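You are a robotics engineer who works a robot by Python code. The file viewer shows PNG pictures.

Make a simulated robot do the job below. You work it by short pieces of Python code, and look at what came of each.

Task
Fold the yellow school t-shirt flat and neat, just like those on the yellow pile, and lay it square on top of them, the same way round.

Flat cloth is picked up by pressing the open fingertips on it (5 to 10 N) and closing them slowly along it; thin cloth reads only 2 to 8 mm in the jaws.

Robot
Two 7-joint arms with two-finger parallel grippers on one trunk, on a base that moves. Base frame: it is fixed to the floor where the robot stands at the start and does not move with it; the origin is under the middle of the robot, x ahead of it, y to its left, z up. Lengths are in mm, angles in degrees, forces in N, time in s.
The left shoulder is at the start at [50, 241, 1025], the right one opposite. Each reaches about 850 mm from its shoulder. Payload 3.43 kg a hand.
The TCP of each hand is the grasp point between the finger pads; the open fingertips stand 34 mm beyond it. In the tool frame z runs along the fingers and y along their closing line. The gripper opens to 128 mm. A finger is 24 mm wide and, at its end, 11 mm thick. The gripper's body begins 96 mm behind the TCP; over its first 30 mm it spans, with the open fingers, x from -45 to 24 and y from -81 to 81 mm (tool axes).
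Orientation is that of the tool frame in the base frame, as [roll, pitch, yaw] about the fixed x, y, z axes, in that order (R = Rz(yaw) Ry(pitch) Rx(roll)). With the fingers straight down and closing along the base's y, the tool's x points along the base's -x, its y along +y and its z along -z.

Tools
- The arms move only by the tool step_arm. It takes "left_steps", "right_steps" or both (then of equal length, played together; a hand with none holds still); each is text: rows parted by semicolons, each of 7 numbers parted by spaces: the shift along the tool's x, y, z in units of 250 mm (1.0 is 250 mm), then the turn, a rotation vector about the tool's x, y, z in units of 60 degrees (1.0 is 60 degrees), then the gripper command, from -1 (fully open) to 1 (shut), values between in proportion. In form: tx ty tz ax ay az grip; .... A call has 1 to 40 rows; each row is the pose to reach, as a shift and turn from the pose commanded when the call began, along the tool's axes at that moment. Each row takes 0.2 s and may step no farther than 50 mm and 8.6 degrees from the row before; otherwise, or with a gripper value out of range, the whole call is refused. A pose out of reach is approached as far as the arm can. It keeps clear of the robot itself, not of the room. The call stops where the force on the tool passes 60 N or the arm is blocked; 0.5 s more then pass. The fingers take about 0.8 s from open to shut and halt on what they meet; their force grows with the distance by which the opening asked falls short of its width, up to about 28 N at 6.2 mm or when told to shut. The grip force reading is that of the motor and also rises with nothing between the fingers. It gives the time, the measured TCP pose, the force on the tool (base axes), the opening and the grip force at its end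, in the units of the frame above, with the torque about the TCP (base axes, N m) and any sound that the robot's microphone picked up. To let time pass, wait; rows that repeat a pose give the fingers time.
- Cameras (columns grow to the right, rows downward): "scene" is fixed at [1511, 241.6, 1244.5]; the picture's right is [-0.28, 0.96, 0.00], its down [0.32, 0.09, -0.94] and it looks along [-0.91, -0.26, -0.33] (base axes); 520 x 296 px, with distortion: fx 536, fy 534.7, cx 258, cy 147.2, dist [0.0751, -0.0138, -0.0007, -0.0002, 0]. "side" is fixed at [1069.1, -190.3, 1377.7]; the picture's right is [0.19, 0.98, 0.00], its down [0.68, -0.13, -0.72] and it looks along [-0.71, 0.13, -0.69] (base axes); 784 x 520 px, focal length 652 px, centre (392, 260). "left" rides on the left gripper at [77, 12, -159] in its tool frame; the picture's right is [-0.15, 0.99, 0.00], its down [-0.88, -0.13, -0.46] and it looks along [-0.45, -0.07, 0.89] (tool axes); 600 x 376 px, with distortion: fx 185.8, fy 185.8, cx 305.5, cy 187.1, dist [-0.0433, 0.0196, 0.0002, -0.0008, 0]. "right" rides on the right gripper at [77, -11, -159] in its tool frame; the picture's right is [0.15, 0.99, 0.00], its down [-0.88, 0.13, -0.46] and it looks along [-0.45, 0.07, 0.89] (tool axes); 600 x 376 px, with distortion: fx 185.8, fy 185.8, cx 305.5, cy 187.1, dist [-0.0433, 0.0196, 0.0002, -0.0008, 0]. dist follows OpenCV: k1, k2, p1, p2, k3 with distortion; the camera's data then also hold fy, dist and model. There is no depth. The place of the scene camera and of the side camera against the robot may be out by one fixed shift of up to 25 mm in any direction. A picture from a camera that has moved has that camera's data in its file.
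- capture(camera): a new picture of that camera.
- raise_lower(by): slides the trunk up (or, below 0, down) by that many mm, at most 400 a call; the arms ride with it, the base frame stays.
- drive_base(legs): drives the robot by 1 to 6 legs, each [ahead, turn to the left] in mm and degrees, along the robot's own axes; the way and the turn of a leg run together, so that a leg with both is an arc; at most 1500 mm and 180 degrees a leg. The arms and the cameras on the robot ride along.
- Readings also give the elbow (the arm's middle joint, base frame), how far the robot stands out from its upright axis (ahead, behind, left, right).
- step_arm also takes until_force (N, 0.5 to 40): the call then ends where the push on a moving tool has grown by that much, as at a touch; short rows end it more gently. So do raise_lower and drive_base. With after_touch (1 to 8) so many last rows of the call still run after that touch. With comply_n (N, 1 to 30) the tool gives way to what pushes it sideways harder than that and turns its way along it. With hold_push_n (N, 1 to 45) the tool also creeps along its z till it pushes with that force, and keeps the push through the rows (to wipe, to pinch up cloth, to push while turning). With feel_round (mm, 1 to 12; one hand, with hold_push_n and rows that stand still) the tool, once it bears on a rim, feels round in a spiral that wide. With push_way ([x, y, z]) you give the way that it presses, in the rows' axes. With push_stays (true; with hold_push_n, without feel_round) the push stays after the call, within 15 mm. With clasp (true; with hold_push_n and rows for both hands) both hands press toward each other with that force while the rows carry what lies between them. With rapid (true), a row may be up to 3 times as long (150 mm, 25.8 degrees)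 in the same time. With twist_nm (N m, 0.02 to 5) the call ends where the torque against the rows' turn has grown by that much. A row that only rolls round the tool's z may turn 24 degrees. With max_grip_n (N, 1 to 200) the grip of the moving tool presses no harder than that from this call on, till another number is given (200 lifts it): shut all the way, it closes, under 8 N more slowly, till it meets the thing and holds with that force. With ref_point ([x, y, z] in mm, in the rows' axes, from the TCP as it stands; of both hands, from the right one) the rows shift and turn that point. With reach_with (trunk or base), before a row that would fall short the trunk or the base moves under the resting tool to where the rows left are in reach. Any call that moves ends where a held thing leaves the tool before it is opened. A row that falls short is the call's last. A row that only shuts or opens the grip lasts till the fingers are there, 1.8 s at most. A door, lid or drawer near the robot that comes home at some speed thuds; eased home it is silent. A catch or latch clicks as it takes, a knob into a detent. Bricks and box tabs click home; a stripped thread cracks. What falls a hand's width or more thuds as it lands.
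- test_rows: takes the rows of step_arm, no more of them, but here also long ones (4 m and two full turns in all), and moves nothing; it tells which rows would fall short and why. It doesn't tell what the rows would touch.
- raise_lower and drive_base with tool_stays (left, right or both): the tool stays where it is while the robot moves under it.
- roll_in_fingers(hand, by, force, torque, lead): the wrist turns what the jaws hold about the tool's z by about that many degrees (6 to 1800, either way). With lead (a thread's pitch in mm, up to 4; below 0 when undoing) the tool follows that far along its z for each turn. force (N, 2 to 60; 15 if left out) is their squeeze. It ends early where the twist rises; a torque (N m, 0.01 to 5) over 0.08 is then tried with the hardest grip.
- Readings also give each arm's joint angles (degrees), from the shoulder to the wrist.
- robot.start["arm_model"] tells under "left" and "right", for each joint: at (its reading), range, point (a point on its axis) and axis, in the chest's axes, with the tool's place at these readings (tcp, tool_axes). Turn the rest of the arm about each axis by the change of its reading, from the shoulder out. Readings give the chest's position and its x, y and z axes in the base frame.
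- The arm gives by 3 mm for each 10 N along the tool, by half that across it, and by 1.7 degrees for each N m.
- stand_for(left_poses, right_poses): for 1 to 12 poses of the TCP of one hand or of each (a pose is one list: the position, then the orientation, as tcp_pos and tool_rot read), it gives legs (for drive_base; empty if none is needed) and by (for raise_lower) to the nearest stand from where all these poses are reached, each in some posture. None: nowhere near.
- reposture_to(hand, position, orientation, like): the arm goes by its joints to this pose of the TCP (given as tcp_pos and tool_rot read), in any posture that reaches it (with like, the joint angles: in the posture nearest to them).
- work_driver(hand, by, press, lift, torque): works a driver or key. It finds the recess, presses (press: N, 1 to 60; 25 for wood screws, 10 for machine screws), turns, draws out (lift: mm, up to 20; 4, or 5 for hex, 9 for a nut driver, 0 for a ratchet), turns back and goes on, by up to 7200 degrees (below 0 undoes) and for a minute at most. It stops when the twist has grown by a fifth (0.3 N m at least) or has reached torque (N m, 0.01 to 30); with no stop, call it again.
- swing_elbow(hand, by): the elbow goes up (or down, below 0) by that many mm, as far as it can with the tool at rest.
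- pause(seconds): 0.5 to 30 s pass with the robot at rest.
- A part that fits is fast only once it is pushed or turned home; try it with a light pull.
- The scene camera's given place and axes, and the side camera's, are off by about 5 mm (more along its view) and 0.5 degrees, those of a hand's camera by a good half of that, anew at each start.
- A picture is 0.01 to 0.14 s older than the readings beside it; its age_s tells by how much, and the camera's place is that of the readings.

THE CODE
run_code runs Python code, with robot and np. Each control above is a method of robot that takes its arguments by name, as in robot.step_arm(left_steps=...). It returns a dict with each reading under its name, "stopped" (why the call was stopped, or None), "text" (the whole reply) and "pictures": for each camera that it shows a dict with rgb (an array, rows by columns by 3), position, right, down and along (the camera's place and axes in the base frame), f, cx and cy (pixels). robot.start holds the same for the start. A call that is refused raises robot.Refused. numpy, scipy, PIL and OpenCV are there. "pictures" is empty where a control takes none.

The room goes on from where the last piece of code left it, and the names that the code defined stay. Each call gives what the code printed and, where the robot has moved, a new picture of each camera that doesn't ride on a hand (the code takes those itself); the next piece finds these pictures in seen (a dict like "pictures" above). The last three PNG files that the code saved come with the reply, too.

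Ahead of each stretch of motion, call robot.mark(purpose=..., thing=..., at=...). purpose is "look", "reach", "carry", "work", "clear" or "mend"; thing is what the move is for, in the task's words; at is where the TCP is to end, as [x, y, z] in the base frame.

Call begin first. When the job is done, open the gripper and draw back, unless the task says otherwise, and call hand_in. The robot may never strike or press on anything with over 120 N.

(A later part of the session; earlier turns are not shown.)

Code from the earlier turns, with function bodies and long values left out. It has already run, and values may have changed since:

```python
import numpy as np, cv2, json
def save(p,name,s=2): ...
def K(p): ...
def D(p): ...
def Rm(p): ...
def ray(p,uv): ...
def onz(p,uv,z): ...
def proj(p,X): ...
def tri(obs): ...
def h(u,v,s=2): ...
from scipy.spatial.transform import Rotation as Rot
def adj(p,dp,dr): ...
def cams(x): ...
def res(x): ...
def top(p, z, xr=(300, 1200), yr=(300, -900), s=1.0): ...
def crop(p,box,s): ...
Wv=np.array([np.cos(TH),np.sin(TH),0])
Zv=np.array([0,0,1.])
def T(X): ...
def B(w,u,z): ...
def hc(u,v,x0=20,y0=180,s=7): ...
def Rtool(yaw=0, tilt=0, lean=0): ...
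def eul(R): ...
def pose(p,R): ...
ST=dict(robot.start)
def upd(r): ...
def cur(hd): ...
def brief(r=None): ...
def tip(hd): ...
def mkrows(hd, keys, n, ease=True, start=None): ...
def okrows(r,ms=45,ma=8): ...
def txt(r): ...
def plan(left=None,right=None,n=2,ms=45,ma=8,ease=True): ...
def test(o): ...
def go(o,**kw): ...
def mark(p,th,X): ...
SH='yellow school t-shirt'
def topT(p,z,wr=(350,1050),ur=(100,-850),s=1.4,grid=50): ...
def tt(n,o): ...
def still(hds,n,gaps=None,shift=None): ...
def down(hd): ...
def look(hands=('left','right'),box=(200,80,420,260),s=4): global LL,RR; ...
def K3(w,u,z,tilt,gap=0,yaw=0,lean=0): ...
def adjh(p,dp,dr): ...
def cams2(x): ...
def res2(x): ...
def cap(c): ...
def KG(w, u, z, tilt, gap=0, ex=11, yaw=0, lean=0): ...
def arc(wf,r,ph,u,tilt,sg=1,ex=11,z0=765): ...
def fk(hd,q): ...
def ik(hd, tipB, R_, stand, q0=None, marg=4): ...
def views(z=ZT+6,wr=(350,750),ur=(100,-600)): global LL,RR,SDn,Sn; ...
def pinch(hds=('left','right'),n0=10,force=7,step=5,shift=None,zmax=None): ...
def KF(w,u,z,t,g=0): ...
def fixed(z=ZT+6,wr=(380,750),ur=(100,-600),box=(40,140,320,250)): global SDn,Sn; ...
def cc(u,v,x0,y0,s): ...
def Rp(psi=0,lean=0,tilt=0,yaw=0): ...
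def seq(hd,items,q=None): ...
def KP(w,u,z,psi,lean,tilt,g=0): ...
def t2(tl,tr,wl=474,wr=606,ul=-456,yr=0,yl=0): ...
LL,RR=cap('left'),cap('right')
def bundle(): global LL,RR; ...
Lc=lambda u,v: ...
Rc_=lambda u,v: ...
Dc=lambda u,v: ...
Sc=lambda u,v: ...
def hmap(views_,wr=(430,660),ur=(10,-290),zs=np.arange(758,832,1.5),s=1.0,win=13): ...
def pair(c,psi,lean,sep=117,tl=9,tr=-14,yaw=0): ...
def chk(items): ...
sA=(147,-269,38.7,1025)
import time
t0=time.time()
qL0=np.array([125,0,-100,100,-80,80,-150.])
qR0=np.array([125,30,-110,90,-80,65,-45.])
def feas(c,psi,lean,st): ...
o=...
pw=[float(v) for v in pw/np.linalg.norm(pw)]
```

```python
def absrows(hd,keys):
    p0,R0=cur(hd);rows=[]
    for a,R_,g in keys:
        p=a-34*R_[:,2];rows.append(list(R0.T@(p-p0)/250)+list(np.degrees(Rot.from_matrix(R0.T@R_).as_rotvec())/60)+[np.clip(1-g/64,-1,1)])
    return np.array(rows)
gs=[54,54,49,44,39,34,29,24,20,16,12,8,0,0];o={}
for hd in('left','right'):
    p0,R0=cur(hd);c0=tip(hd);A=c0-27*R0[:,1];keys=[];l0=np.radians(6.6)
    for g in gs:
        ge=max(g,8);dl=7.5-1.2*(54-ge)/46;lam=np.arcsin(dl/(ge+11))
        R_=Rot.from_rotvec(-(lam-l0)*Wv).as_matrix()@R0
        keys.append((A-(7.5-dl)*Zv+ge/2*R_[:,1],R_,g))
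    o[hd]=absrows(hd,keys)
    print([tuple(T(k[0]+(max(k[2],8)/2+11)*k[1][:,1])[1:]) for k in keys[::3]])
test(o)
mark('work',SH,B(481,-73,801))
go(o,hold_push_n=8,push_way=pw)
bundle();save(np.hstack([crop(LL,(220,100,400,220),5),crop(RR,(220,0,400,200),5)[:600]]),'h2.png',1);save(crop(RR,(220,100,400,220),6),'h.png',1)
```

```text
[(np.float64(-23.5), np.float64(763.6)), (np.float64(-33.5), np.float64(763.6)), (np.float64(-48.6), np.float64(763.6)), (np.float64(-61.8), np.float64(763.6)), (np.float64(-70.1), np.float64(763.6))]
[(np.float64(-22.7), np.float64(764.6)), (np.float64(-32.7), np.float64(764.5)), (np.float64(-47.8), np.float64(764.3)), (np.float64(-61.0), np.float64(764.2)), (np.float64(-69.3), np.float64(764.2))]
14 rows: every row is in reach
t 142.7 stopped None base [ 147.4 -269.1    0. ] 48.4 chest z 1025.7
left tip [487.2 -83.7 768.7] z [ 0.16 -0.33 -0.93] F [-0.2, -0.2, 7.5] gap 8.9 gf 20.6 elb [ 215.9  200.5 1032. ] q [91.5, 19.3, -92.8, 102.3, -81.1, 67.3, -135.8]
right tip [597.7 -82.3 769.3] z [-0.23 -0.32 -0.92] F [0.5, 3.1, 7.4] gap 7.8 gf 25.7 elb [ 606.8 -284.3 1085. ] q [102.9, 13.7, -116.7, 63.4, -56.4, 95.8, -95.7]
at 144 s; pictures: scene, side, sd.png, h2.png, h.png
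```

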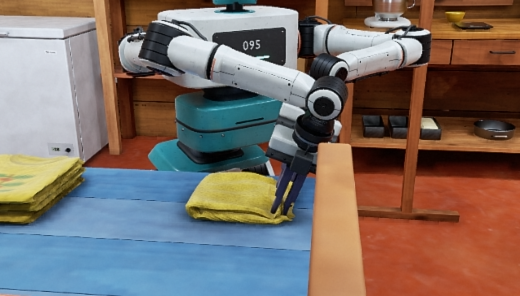

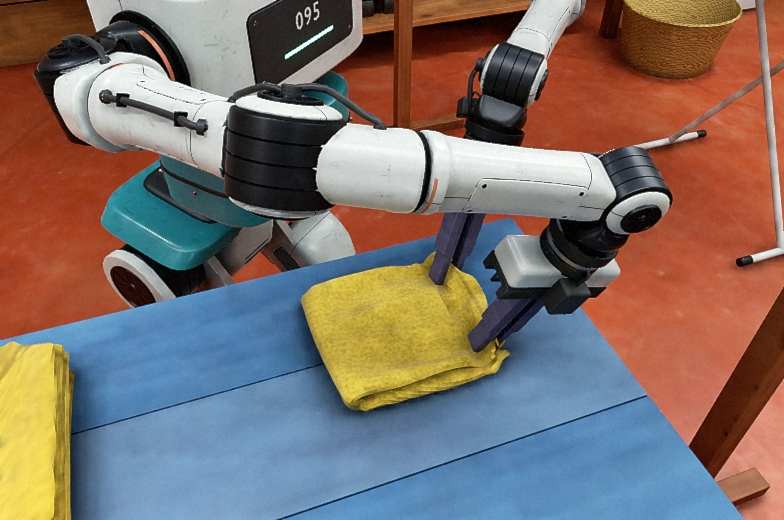

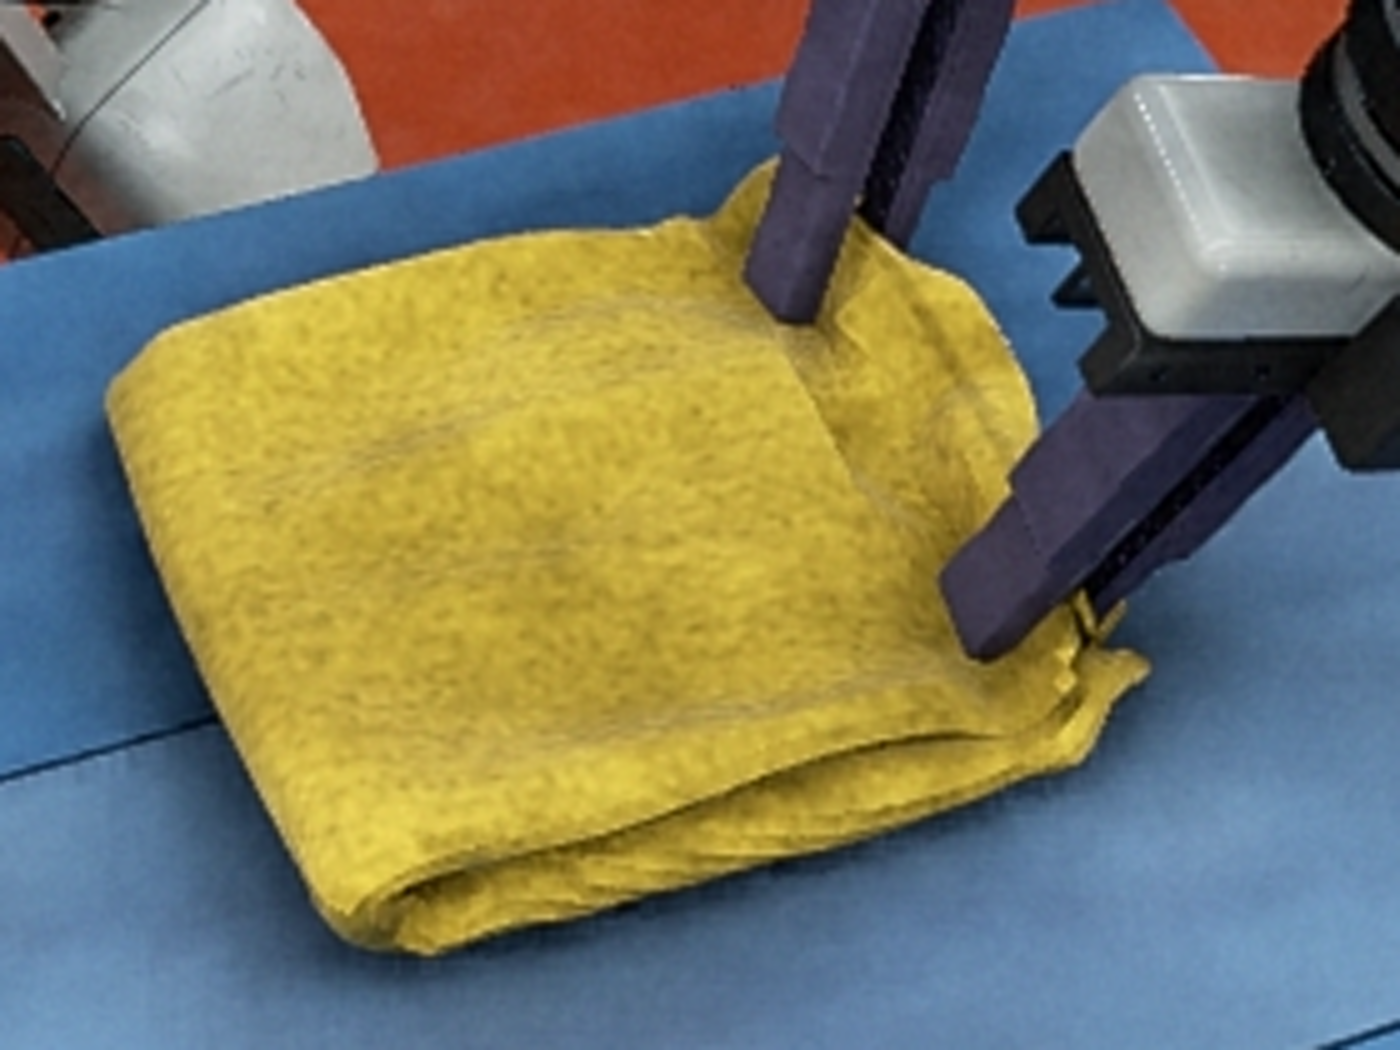

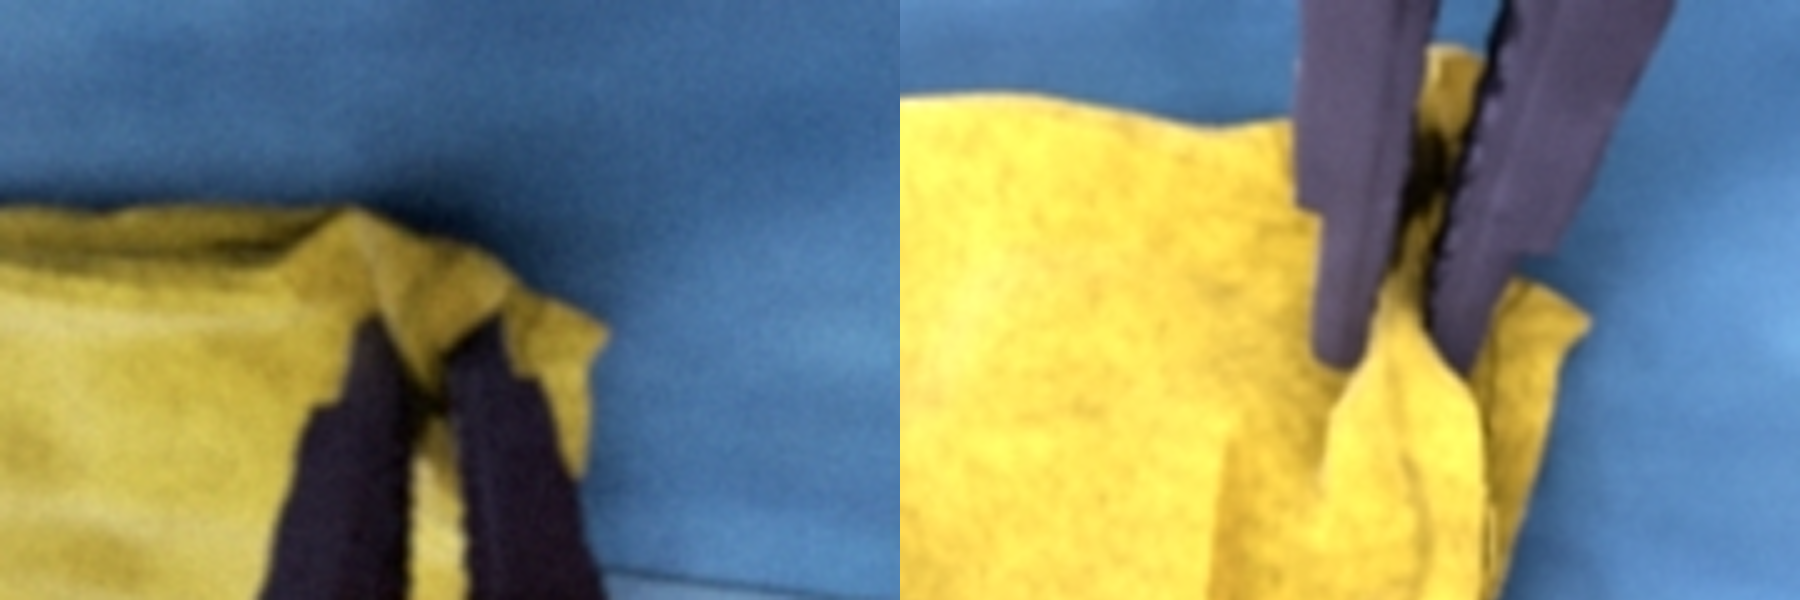

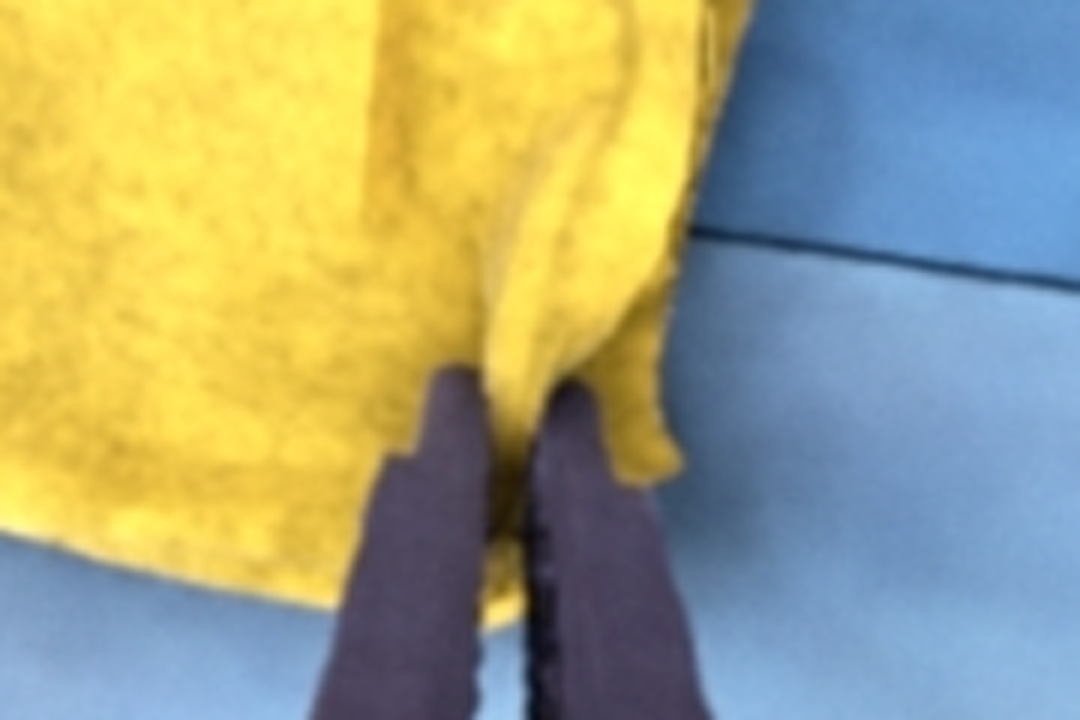

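```python
def pplan(keys,sep=111,**kw):
    ab=[pair(c,psi,lean,sep) for c,psi,lean in keys]
    return plan(left=[a for a,b in ab],right=[b for a,b in ab],**kw)
o=pplan([((542,-84,795),0,-18),((541,-88,845),0,-14)],n=7,ms=18,ma=4)
test(o)
mark('carry',SH,B(480,-80,878));go(o)
LL,RR,SDn,Sn=cap('left'),cap('right'),cap('side'),cap('scene')
save(crop(Sn,(150,120,330,240),7),'c.png',1);save(crop(SDn,(280,200,560,430),5),'sd.png',1);save(np.hstack([crop(LL,(200,80,400,240),4),crop(RR,(200,40,400,200),4)]),'h.png',1)
```

```text
7 rows: every row is in reach
t 145.4 stopped None base [ 147.4 -269.1    0. ] 48.4 chest z 1025.6
left tip [484.8 -88.6 839.7] z [ 0.15 -0.24 -0.96] F [1.0, -1.8, -0.8] gap 8.5 gf 18.9 elb [ 228.3  184.2 1082.1] q [100.5, 15.5, -88.1, 101.9, -76.4, 76.3, -131.3]
right tip [597.5 -89.1 840.7] z [-0.25 -0.24 -0.94] F [0.0, -0.9, -0.9] gap 7.4 gf 24.5 elb [ 612.7 -320.8 1121. ] q [110.1, 20.0, -111.9, 69.7, -54.1, 98.9, -94.6]
at 145 s; pictures: scene, side, c.png, sd.png, h.png
```

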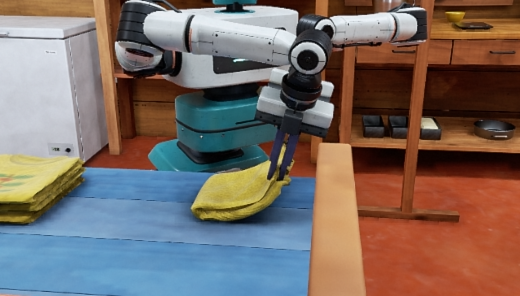

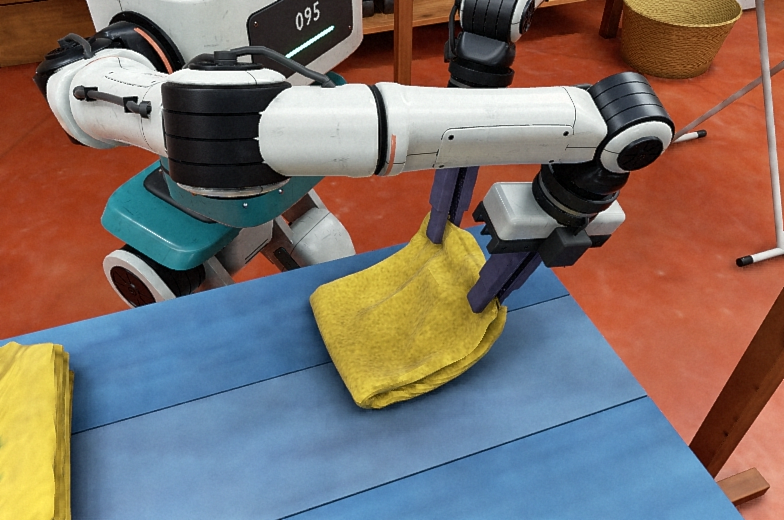

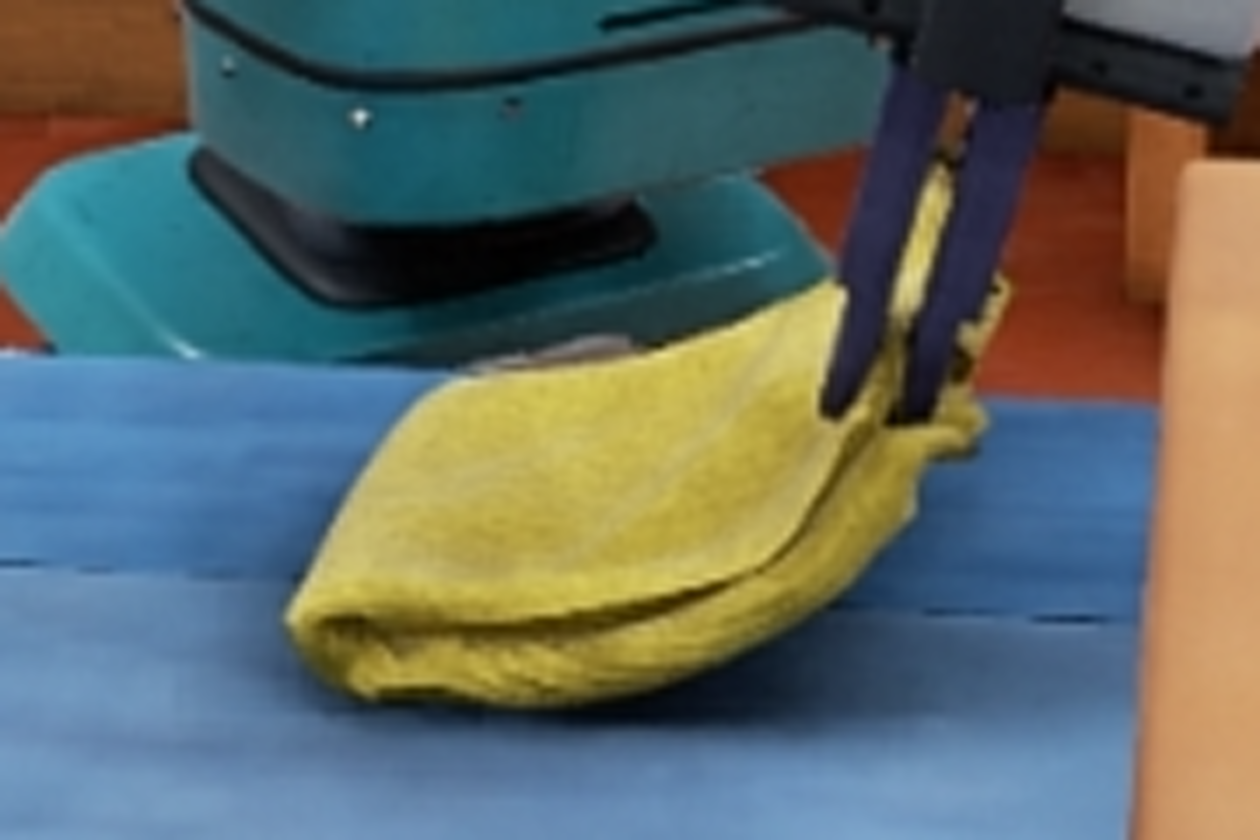

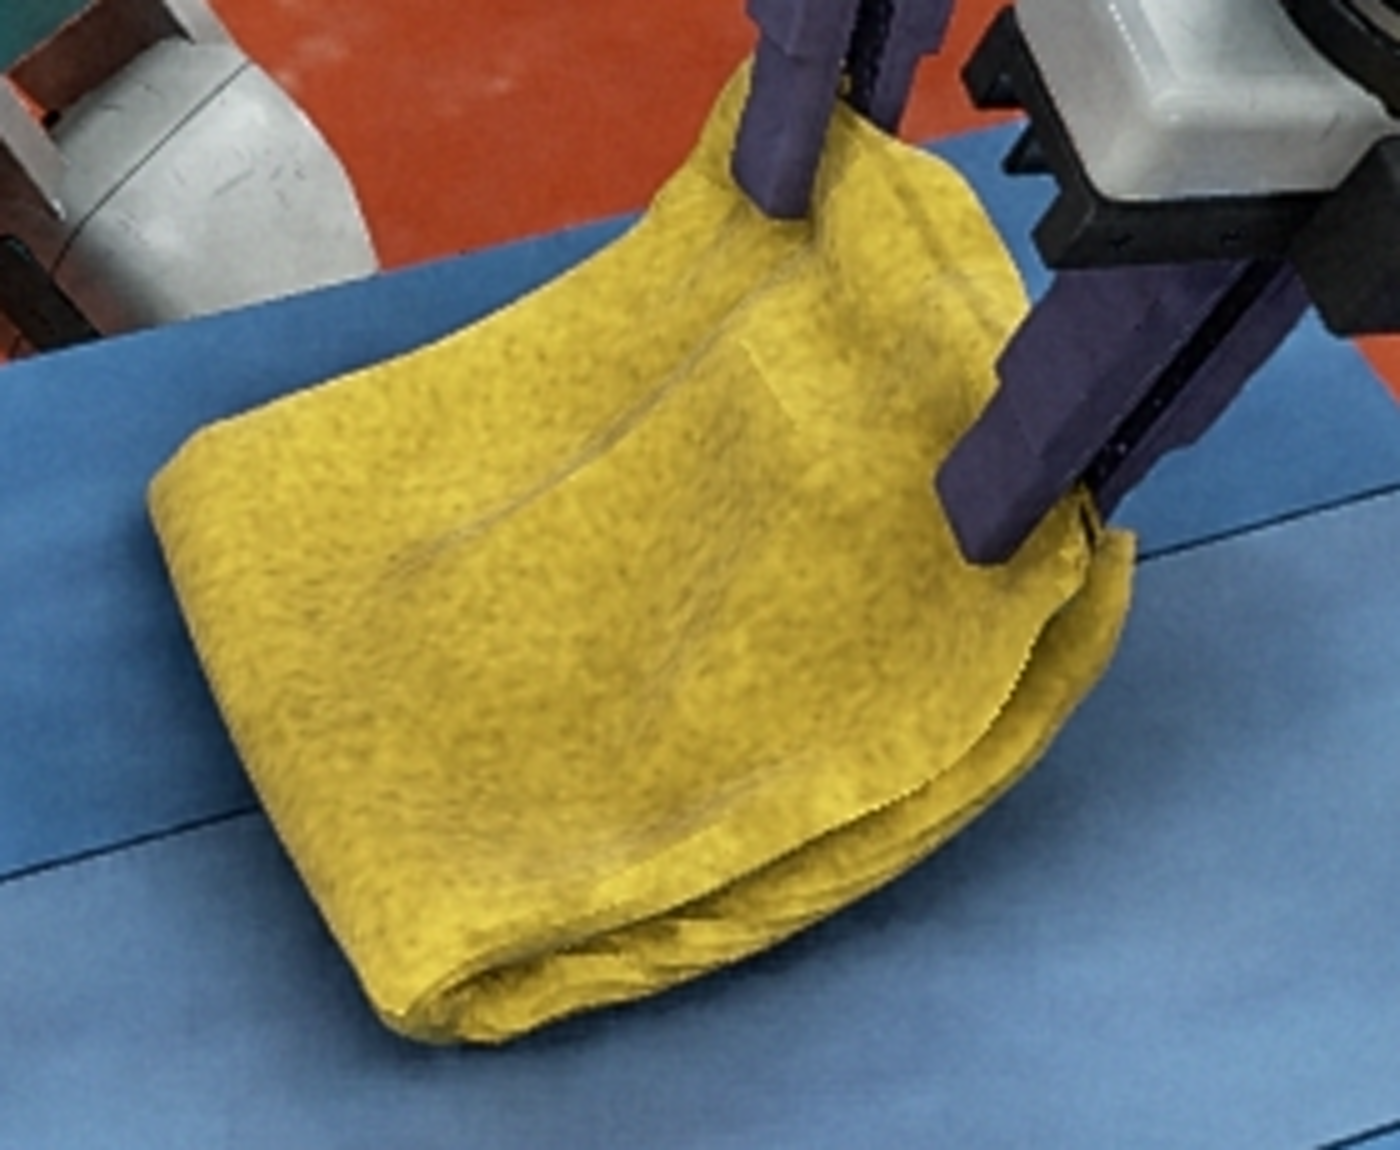

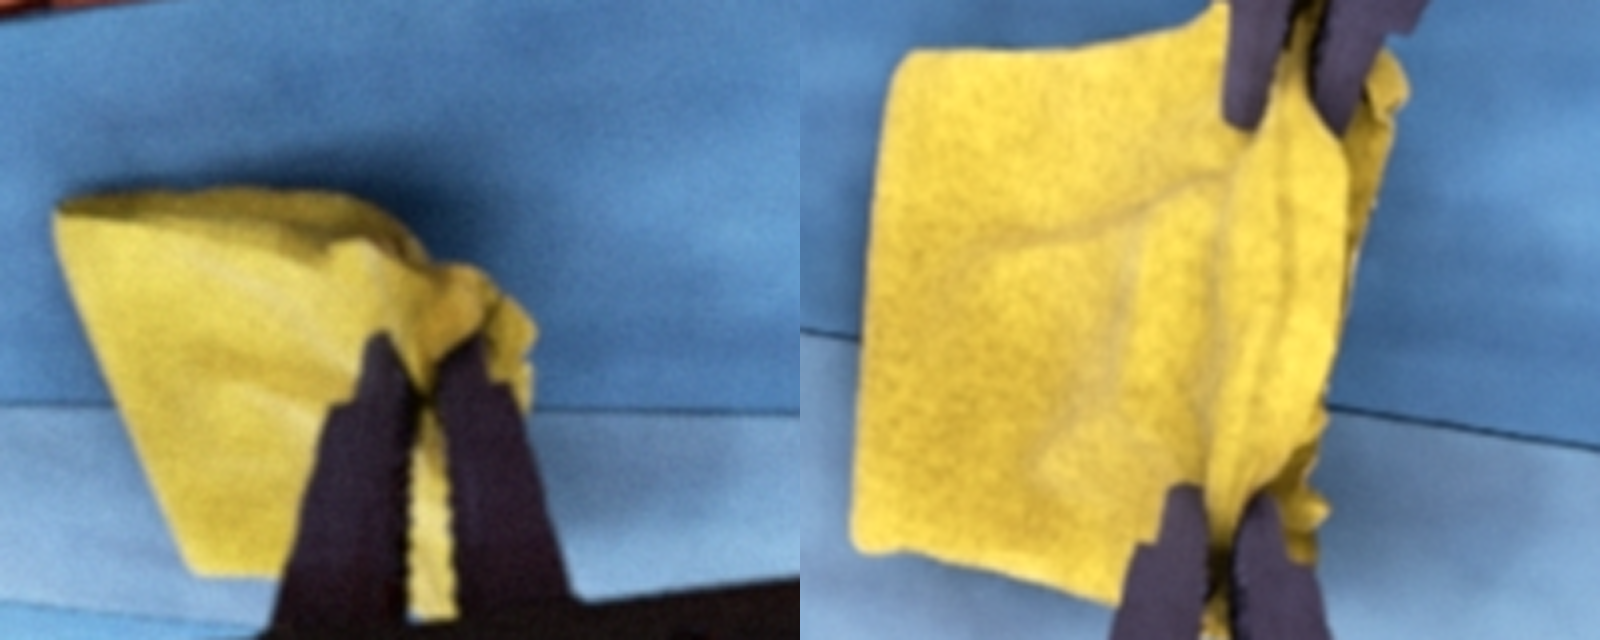

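```python
o=pplan([((540,-112,905),0,-8),((537,-120,970),-2,2),((530,-80,1022),-9,20),((522,-15,1040),-16,40)],ms=22,ma=4)
test(o)
```

```text
27 rows: every row is in reach
at 145 s; pictures: scene, side
```

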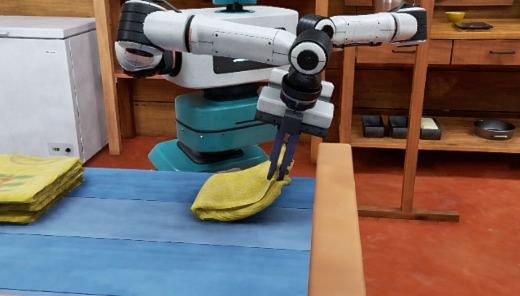

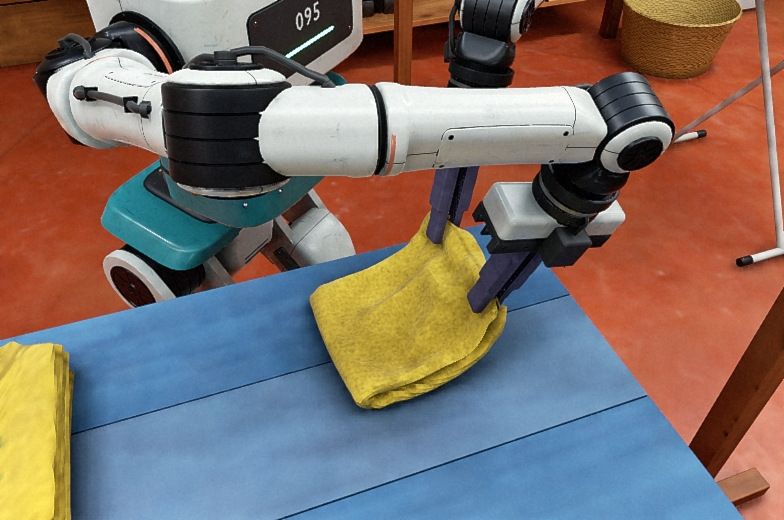

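```python
mark('carry',SH,B(460,-20,1066));go(o)
LL,RR,SDn,Sn=cap('left'),cap('right'),cap('side'),cap('scene')
save(crop(Sn,(220,20,400,200),6),'c.png',1);save(crop(SDn,(380,0,700,300),4),'sd.png',1);save(np.hstack([crop(LL,(100,0,450,260),2.5),crop(RR,(100,0,450,260),2.5)]),'h.png',1)
```

```text
t 151.3 stopped None base [ 147.4 -269.1    0. ] 48.4 chest z 1025.1
left tip [ 4.6940e+02 -1.0000e-01  1.0406e+03] z [ 0.32  0.57 -0.76] F [1.9, -4.3, 0.6] gap 8.1 gf 18.2 elb [ 189.7   77.  1261. ] q [139.7, 4.5, -92.7, 100.0, -78.4, 100.1, -148.1]
right tip [ 574.1  -30.6 1039.7] z [-0.06  0.66 -0.75] F [-1.6, -0.8, 0.0] gap 6.7 gf 22.9 elb [ 606.4 -500.3 1163. ] q [131.0, 49.9, -100.3, 106.4, -59.7, 61.1, -72.4]
at 152 s; pictures: scene, side, c.png, sd.png, h.png
```

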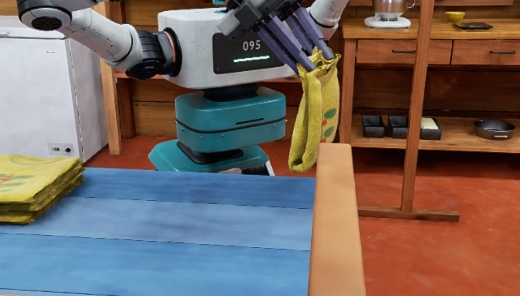

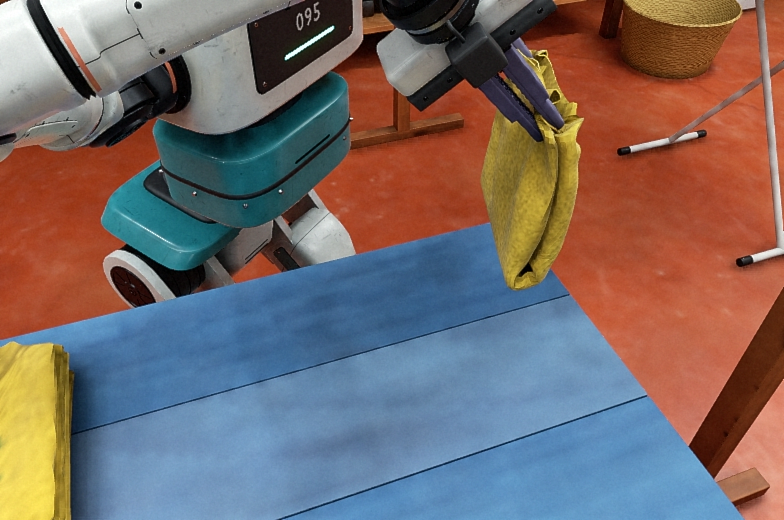

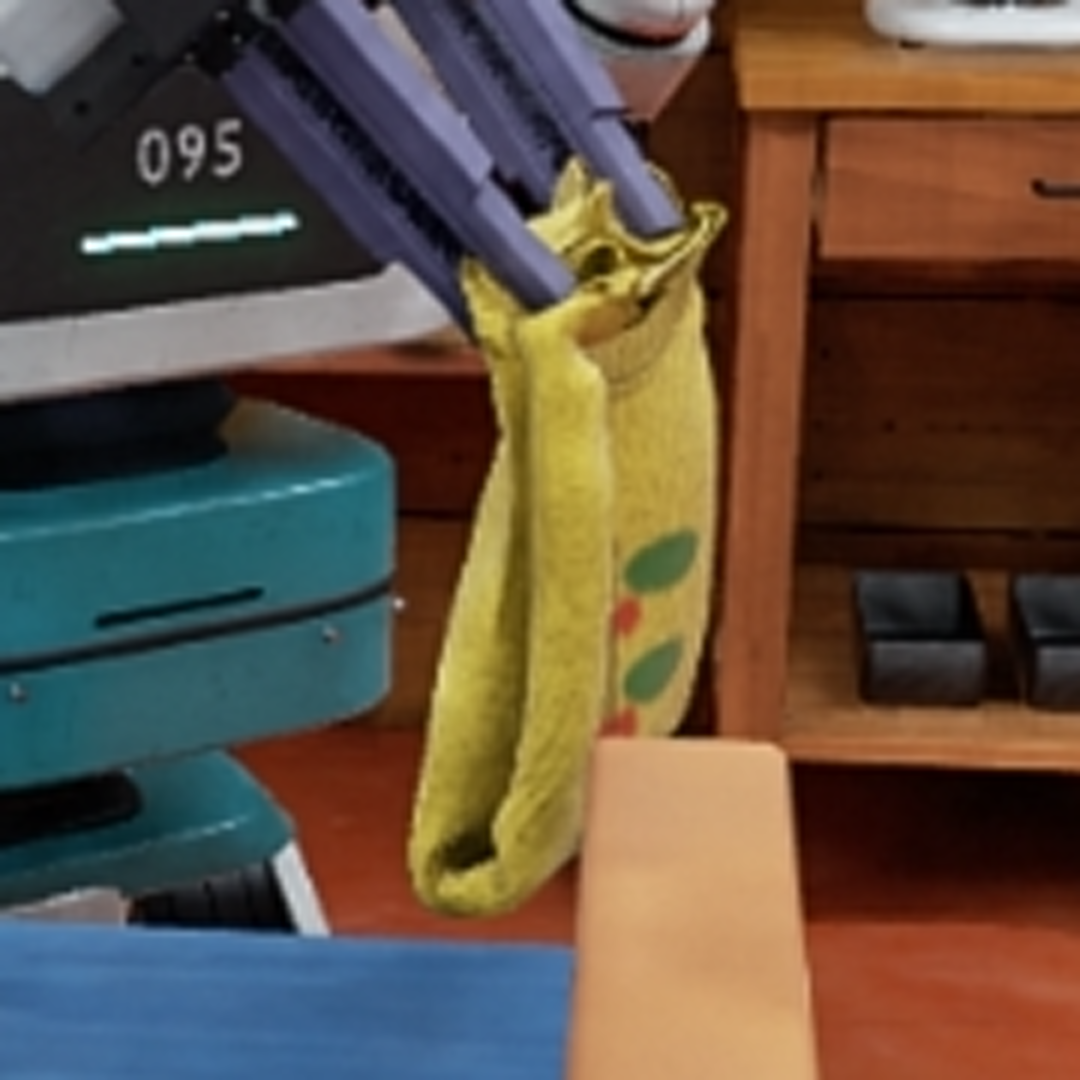

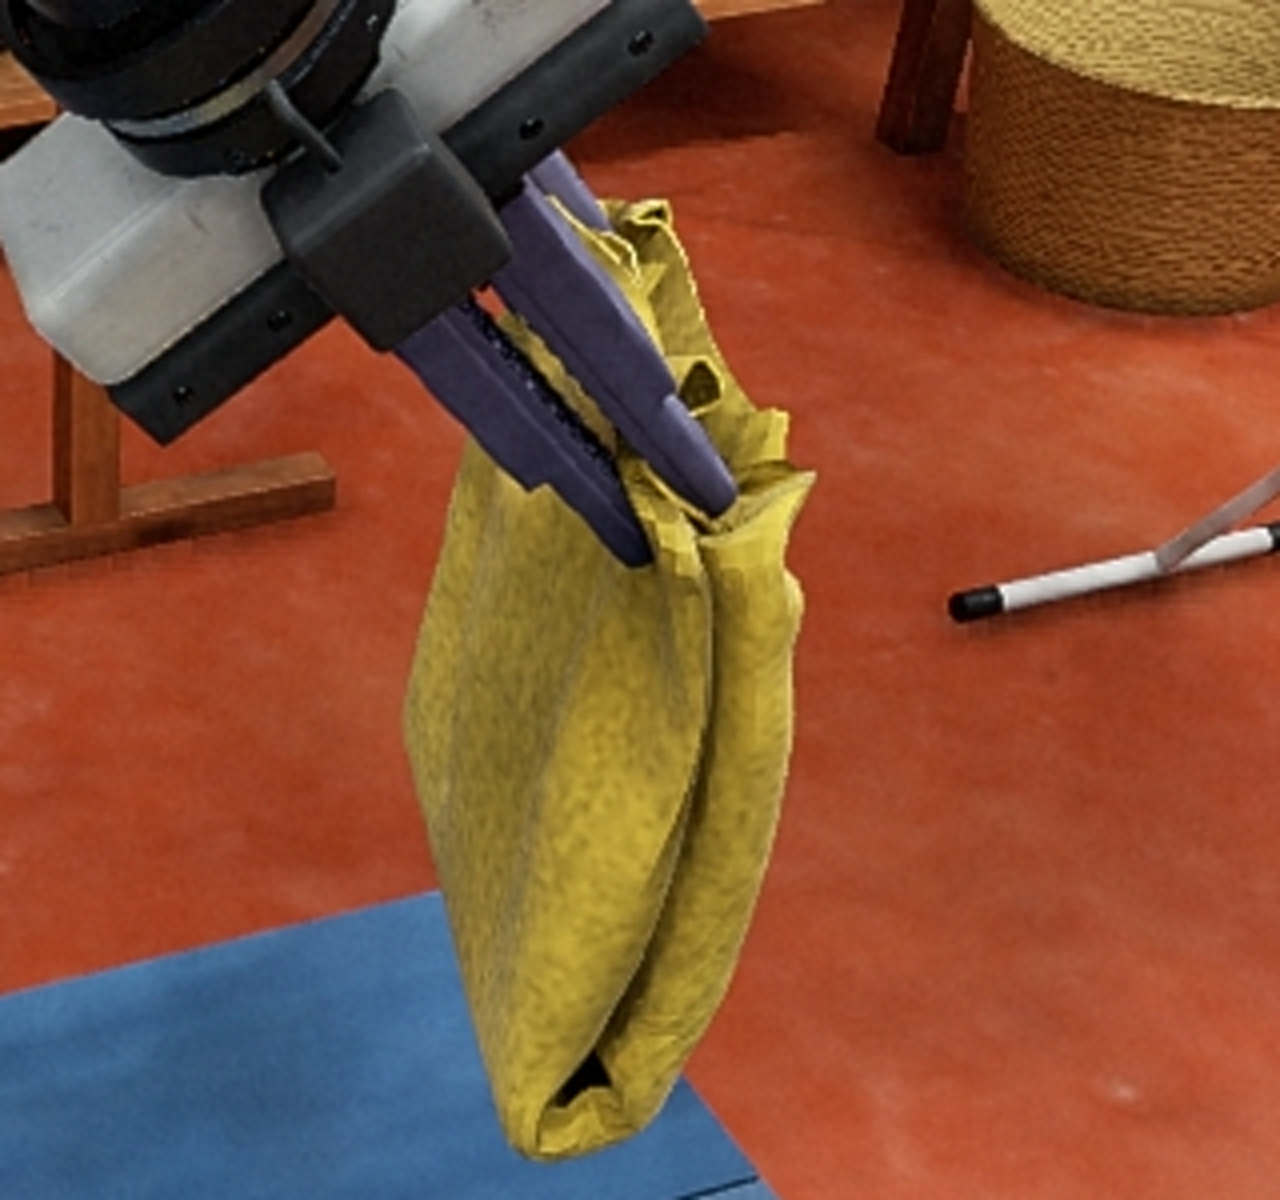

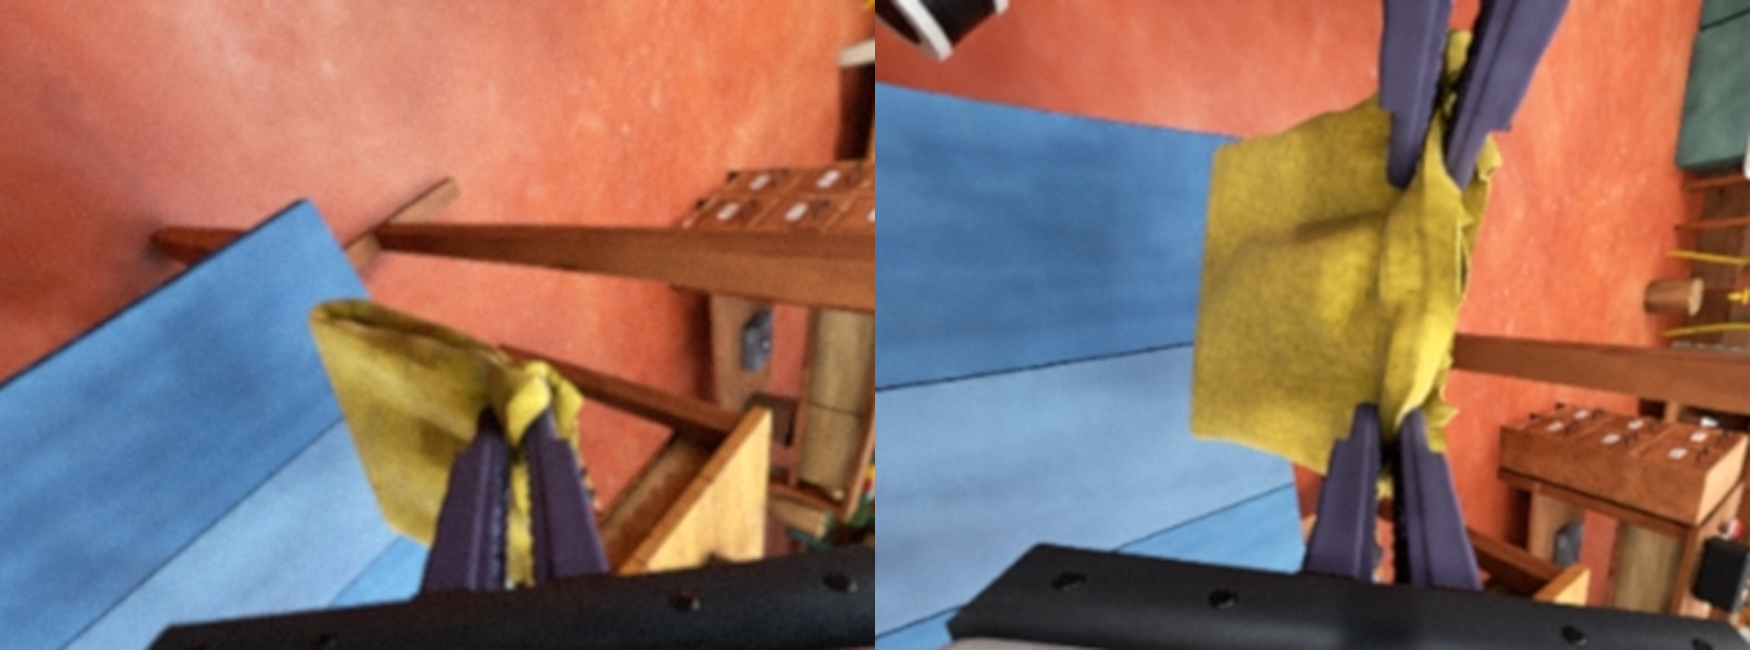

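```python
tt('far bottom',[(SDn,cc(540,1155,380,0,4)),(Sn,cc(445,905,220,20,6)),(RR,cc(1192-875,435,100,0,2.5)),(LL,cc(392,525,100,0,2.5))])
tt('near bottom',[(LL,cc(311,317,100,0,2.5)),(RR,cc(1215-875,152,100,0,2.5)),(SDn,cc(405,720,380,0,4))])
tt('far collar tip',[(SDn,cc(815,472,380,0,4)),(RR,cc(1458-875,413,100,0,2.5)),(Sn,cc(638,290,220,20,6))])
for st in [(147,-269,-35,1025),(110,-275,-33,1025)]:
    print(st,[[l for l in (40,45,50,55,60) if feas(c,-90,l,st)] for c in [(700,-634,1020),(600,-634,915),(505,-634,840)]])
```

```text
far bottom [609.5 -57.7 863.4] [array([-1.4,  1.9]), array([-3.3, -0.7]), array([3.1, 0.1]), array([ 0.4, -1.7])]
near bottom [431.9 -11.9 874. ] [array([-0.4,  0.8]), array([ 1.2, -0.9]), array([-0.3,  1. ])]
far collar tip [ 577.3    3.6 1049. ] [array([-2. , -4.2]), array([-2.7,  2.4]), array([2.1, 0.7])]
(147, -269, -35, 1025) [[50, 55, 60], [40, 45, 50, 55, 60], [40, 45]]
(110, -275, -33, 1025) [[55, 60], [40, 45, 50, 55, 60], [40, 45, 50]]
at 152 s; pictures: none, as the robot has not moved
```

```python
mark('carry',SH,B(470,-500,1066))
r=robot.drive_base(legs=[[0,-73]]);brief(r)
k1=[((610,-605,1035),-90,50),((710,-632,1015),-90,57),((733,-632,968),-90,58)]
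k2=[((700,-632,963),-90,57),((645,-632,957),-90,55),((598,-632,936),-90,52),((561,-632,901),-90,49),((538,-632,866),-90,47),((525,-632,835),-90,45)]
o1=pplan(k1,sep=110,ms=25,ma=4);test(o1)
test(pplan(k1+k2,sep=110,ms=40,ma=6))
```

```text
t 155.2 stopped None base [ 148.  -272.8    0. ] -24.8 chest z 1025.1
left tip [ 500.8 -500.9 1040.3] z [ 0.64 -0.16 -0.75] F [-3.0, -2.5, 1.2] gap 7.8 gf 17.2 elb [ 494.8 -209.4 1261. ] q [139.7, 4.9, -92.6, 100.8, -78.8, 99.7, -147.8]
right tip [ 502.2 -609.9 1039.7] z [ 0.62  0.25 -0.74] F [-0.2, 1.5, -1.4] gap 6.7 gf 22.8 elb [  61.9 -777.5 1163. ] q [130.9, 49.9, -100.2, 106.4, -59.8, 61.1, -72.5]
20 rows: every row is in reach
28 rows: every row is in reach
at 156 s; pictures: scene, side
```

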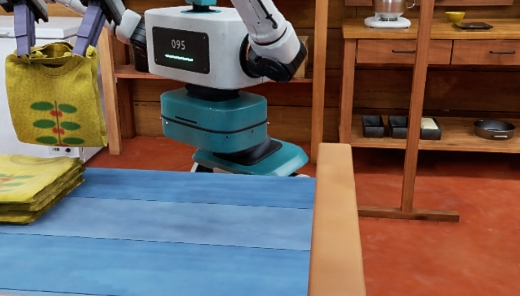

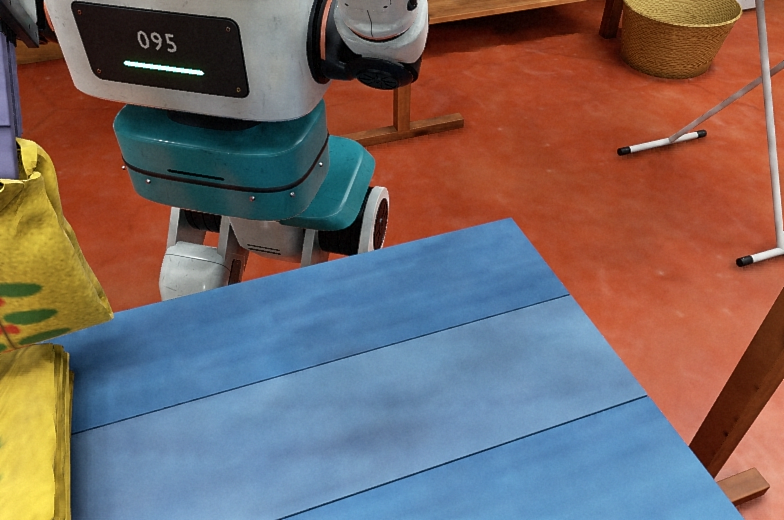

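```python
save(crop(cap('scene'),(0,0,160,240),5),'c0.png',1)
mark('carry',SH,B(704,-572,986));go(o1)
LL,RR,SDn,Sn=cap('left'),cap('right'),cap('side'),cap('scene')
save(LL,'l.png');save(RR,'r.png')
```

```text
t 160.3 stopped None base [ 147.9 -272.8    0. ] -24.8 chest z 1025.9
left tip [ 733.2 -577.1  968. ] z [ 0.84 -0.16 -0.52] F [-3.0, -2.4, 0.3] gap 7.8 gf 17.0 elb [ 547.1 -247.7 1187. ] q [122.9, 4.1, -117.2, 84.8, -112.9, 81.6, -159.2]
right tip [ 732.6 -687.1  967.7] z [ 0.82  0.24 -0.52] F [1.3, 1.7, -0.7] gap 6.7 gf 21.8 elb [ 211.1 -759.4 1086. ] q [102.7, 27.6, -97.0, 67.6, -62.9, 36.0, -100.3]
at 161 s; pictures: scene, side, c0.png, l.png, r.png
```

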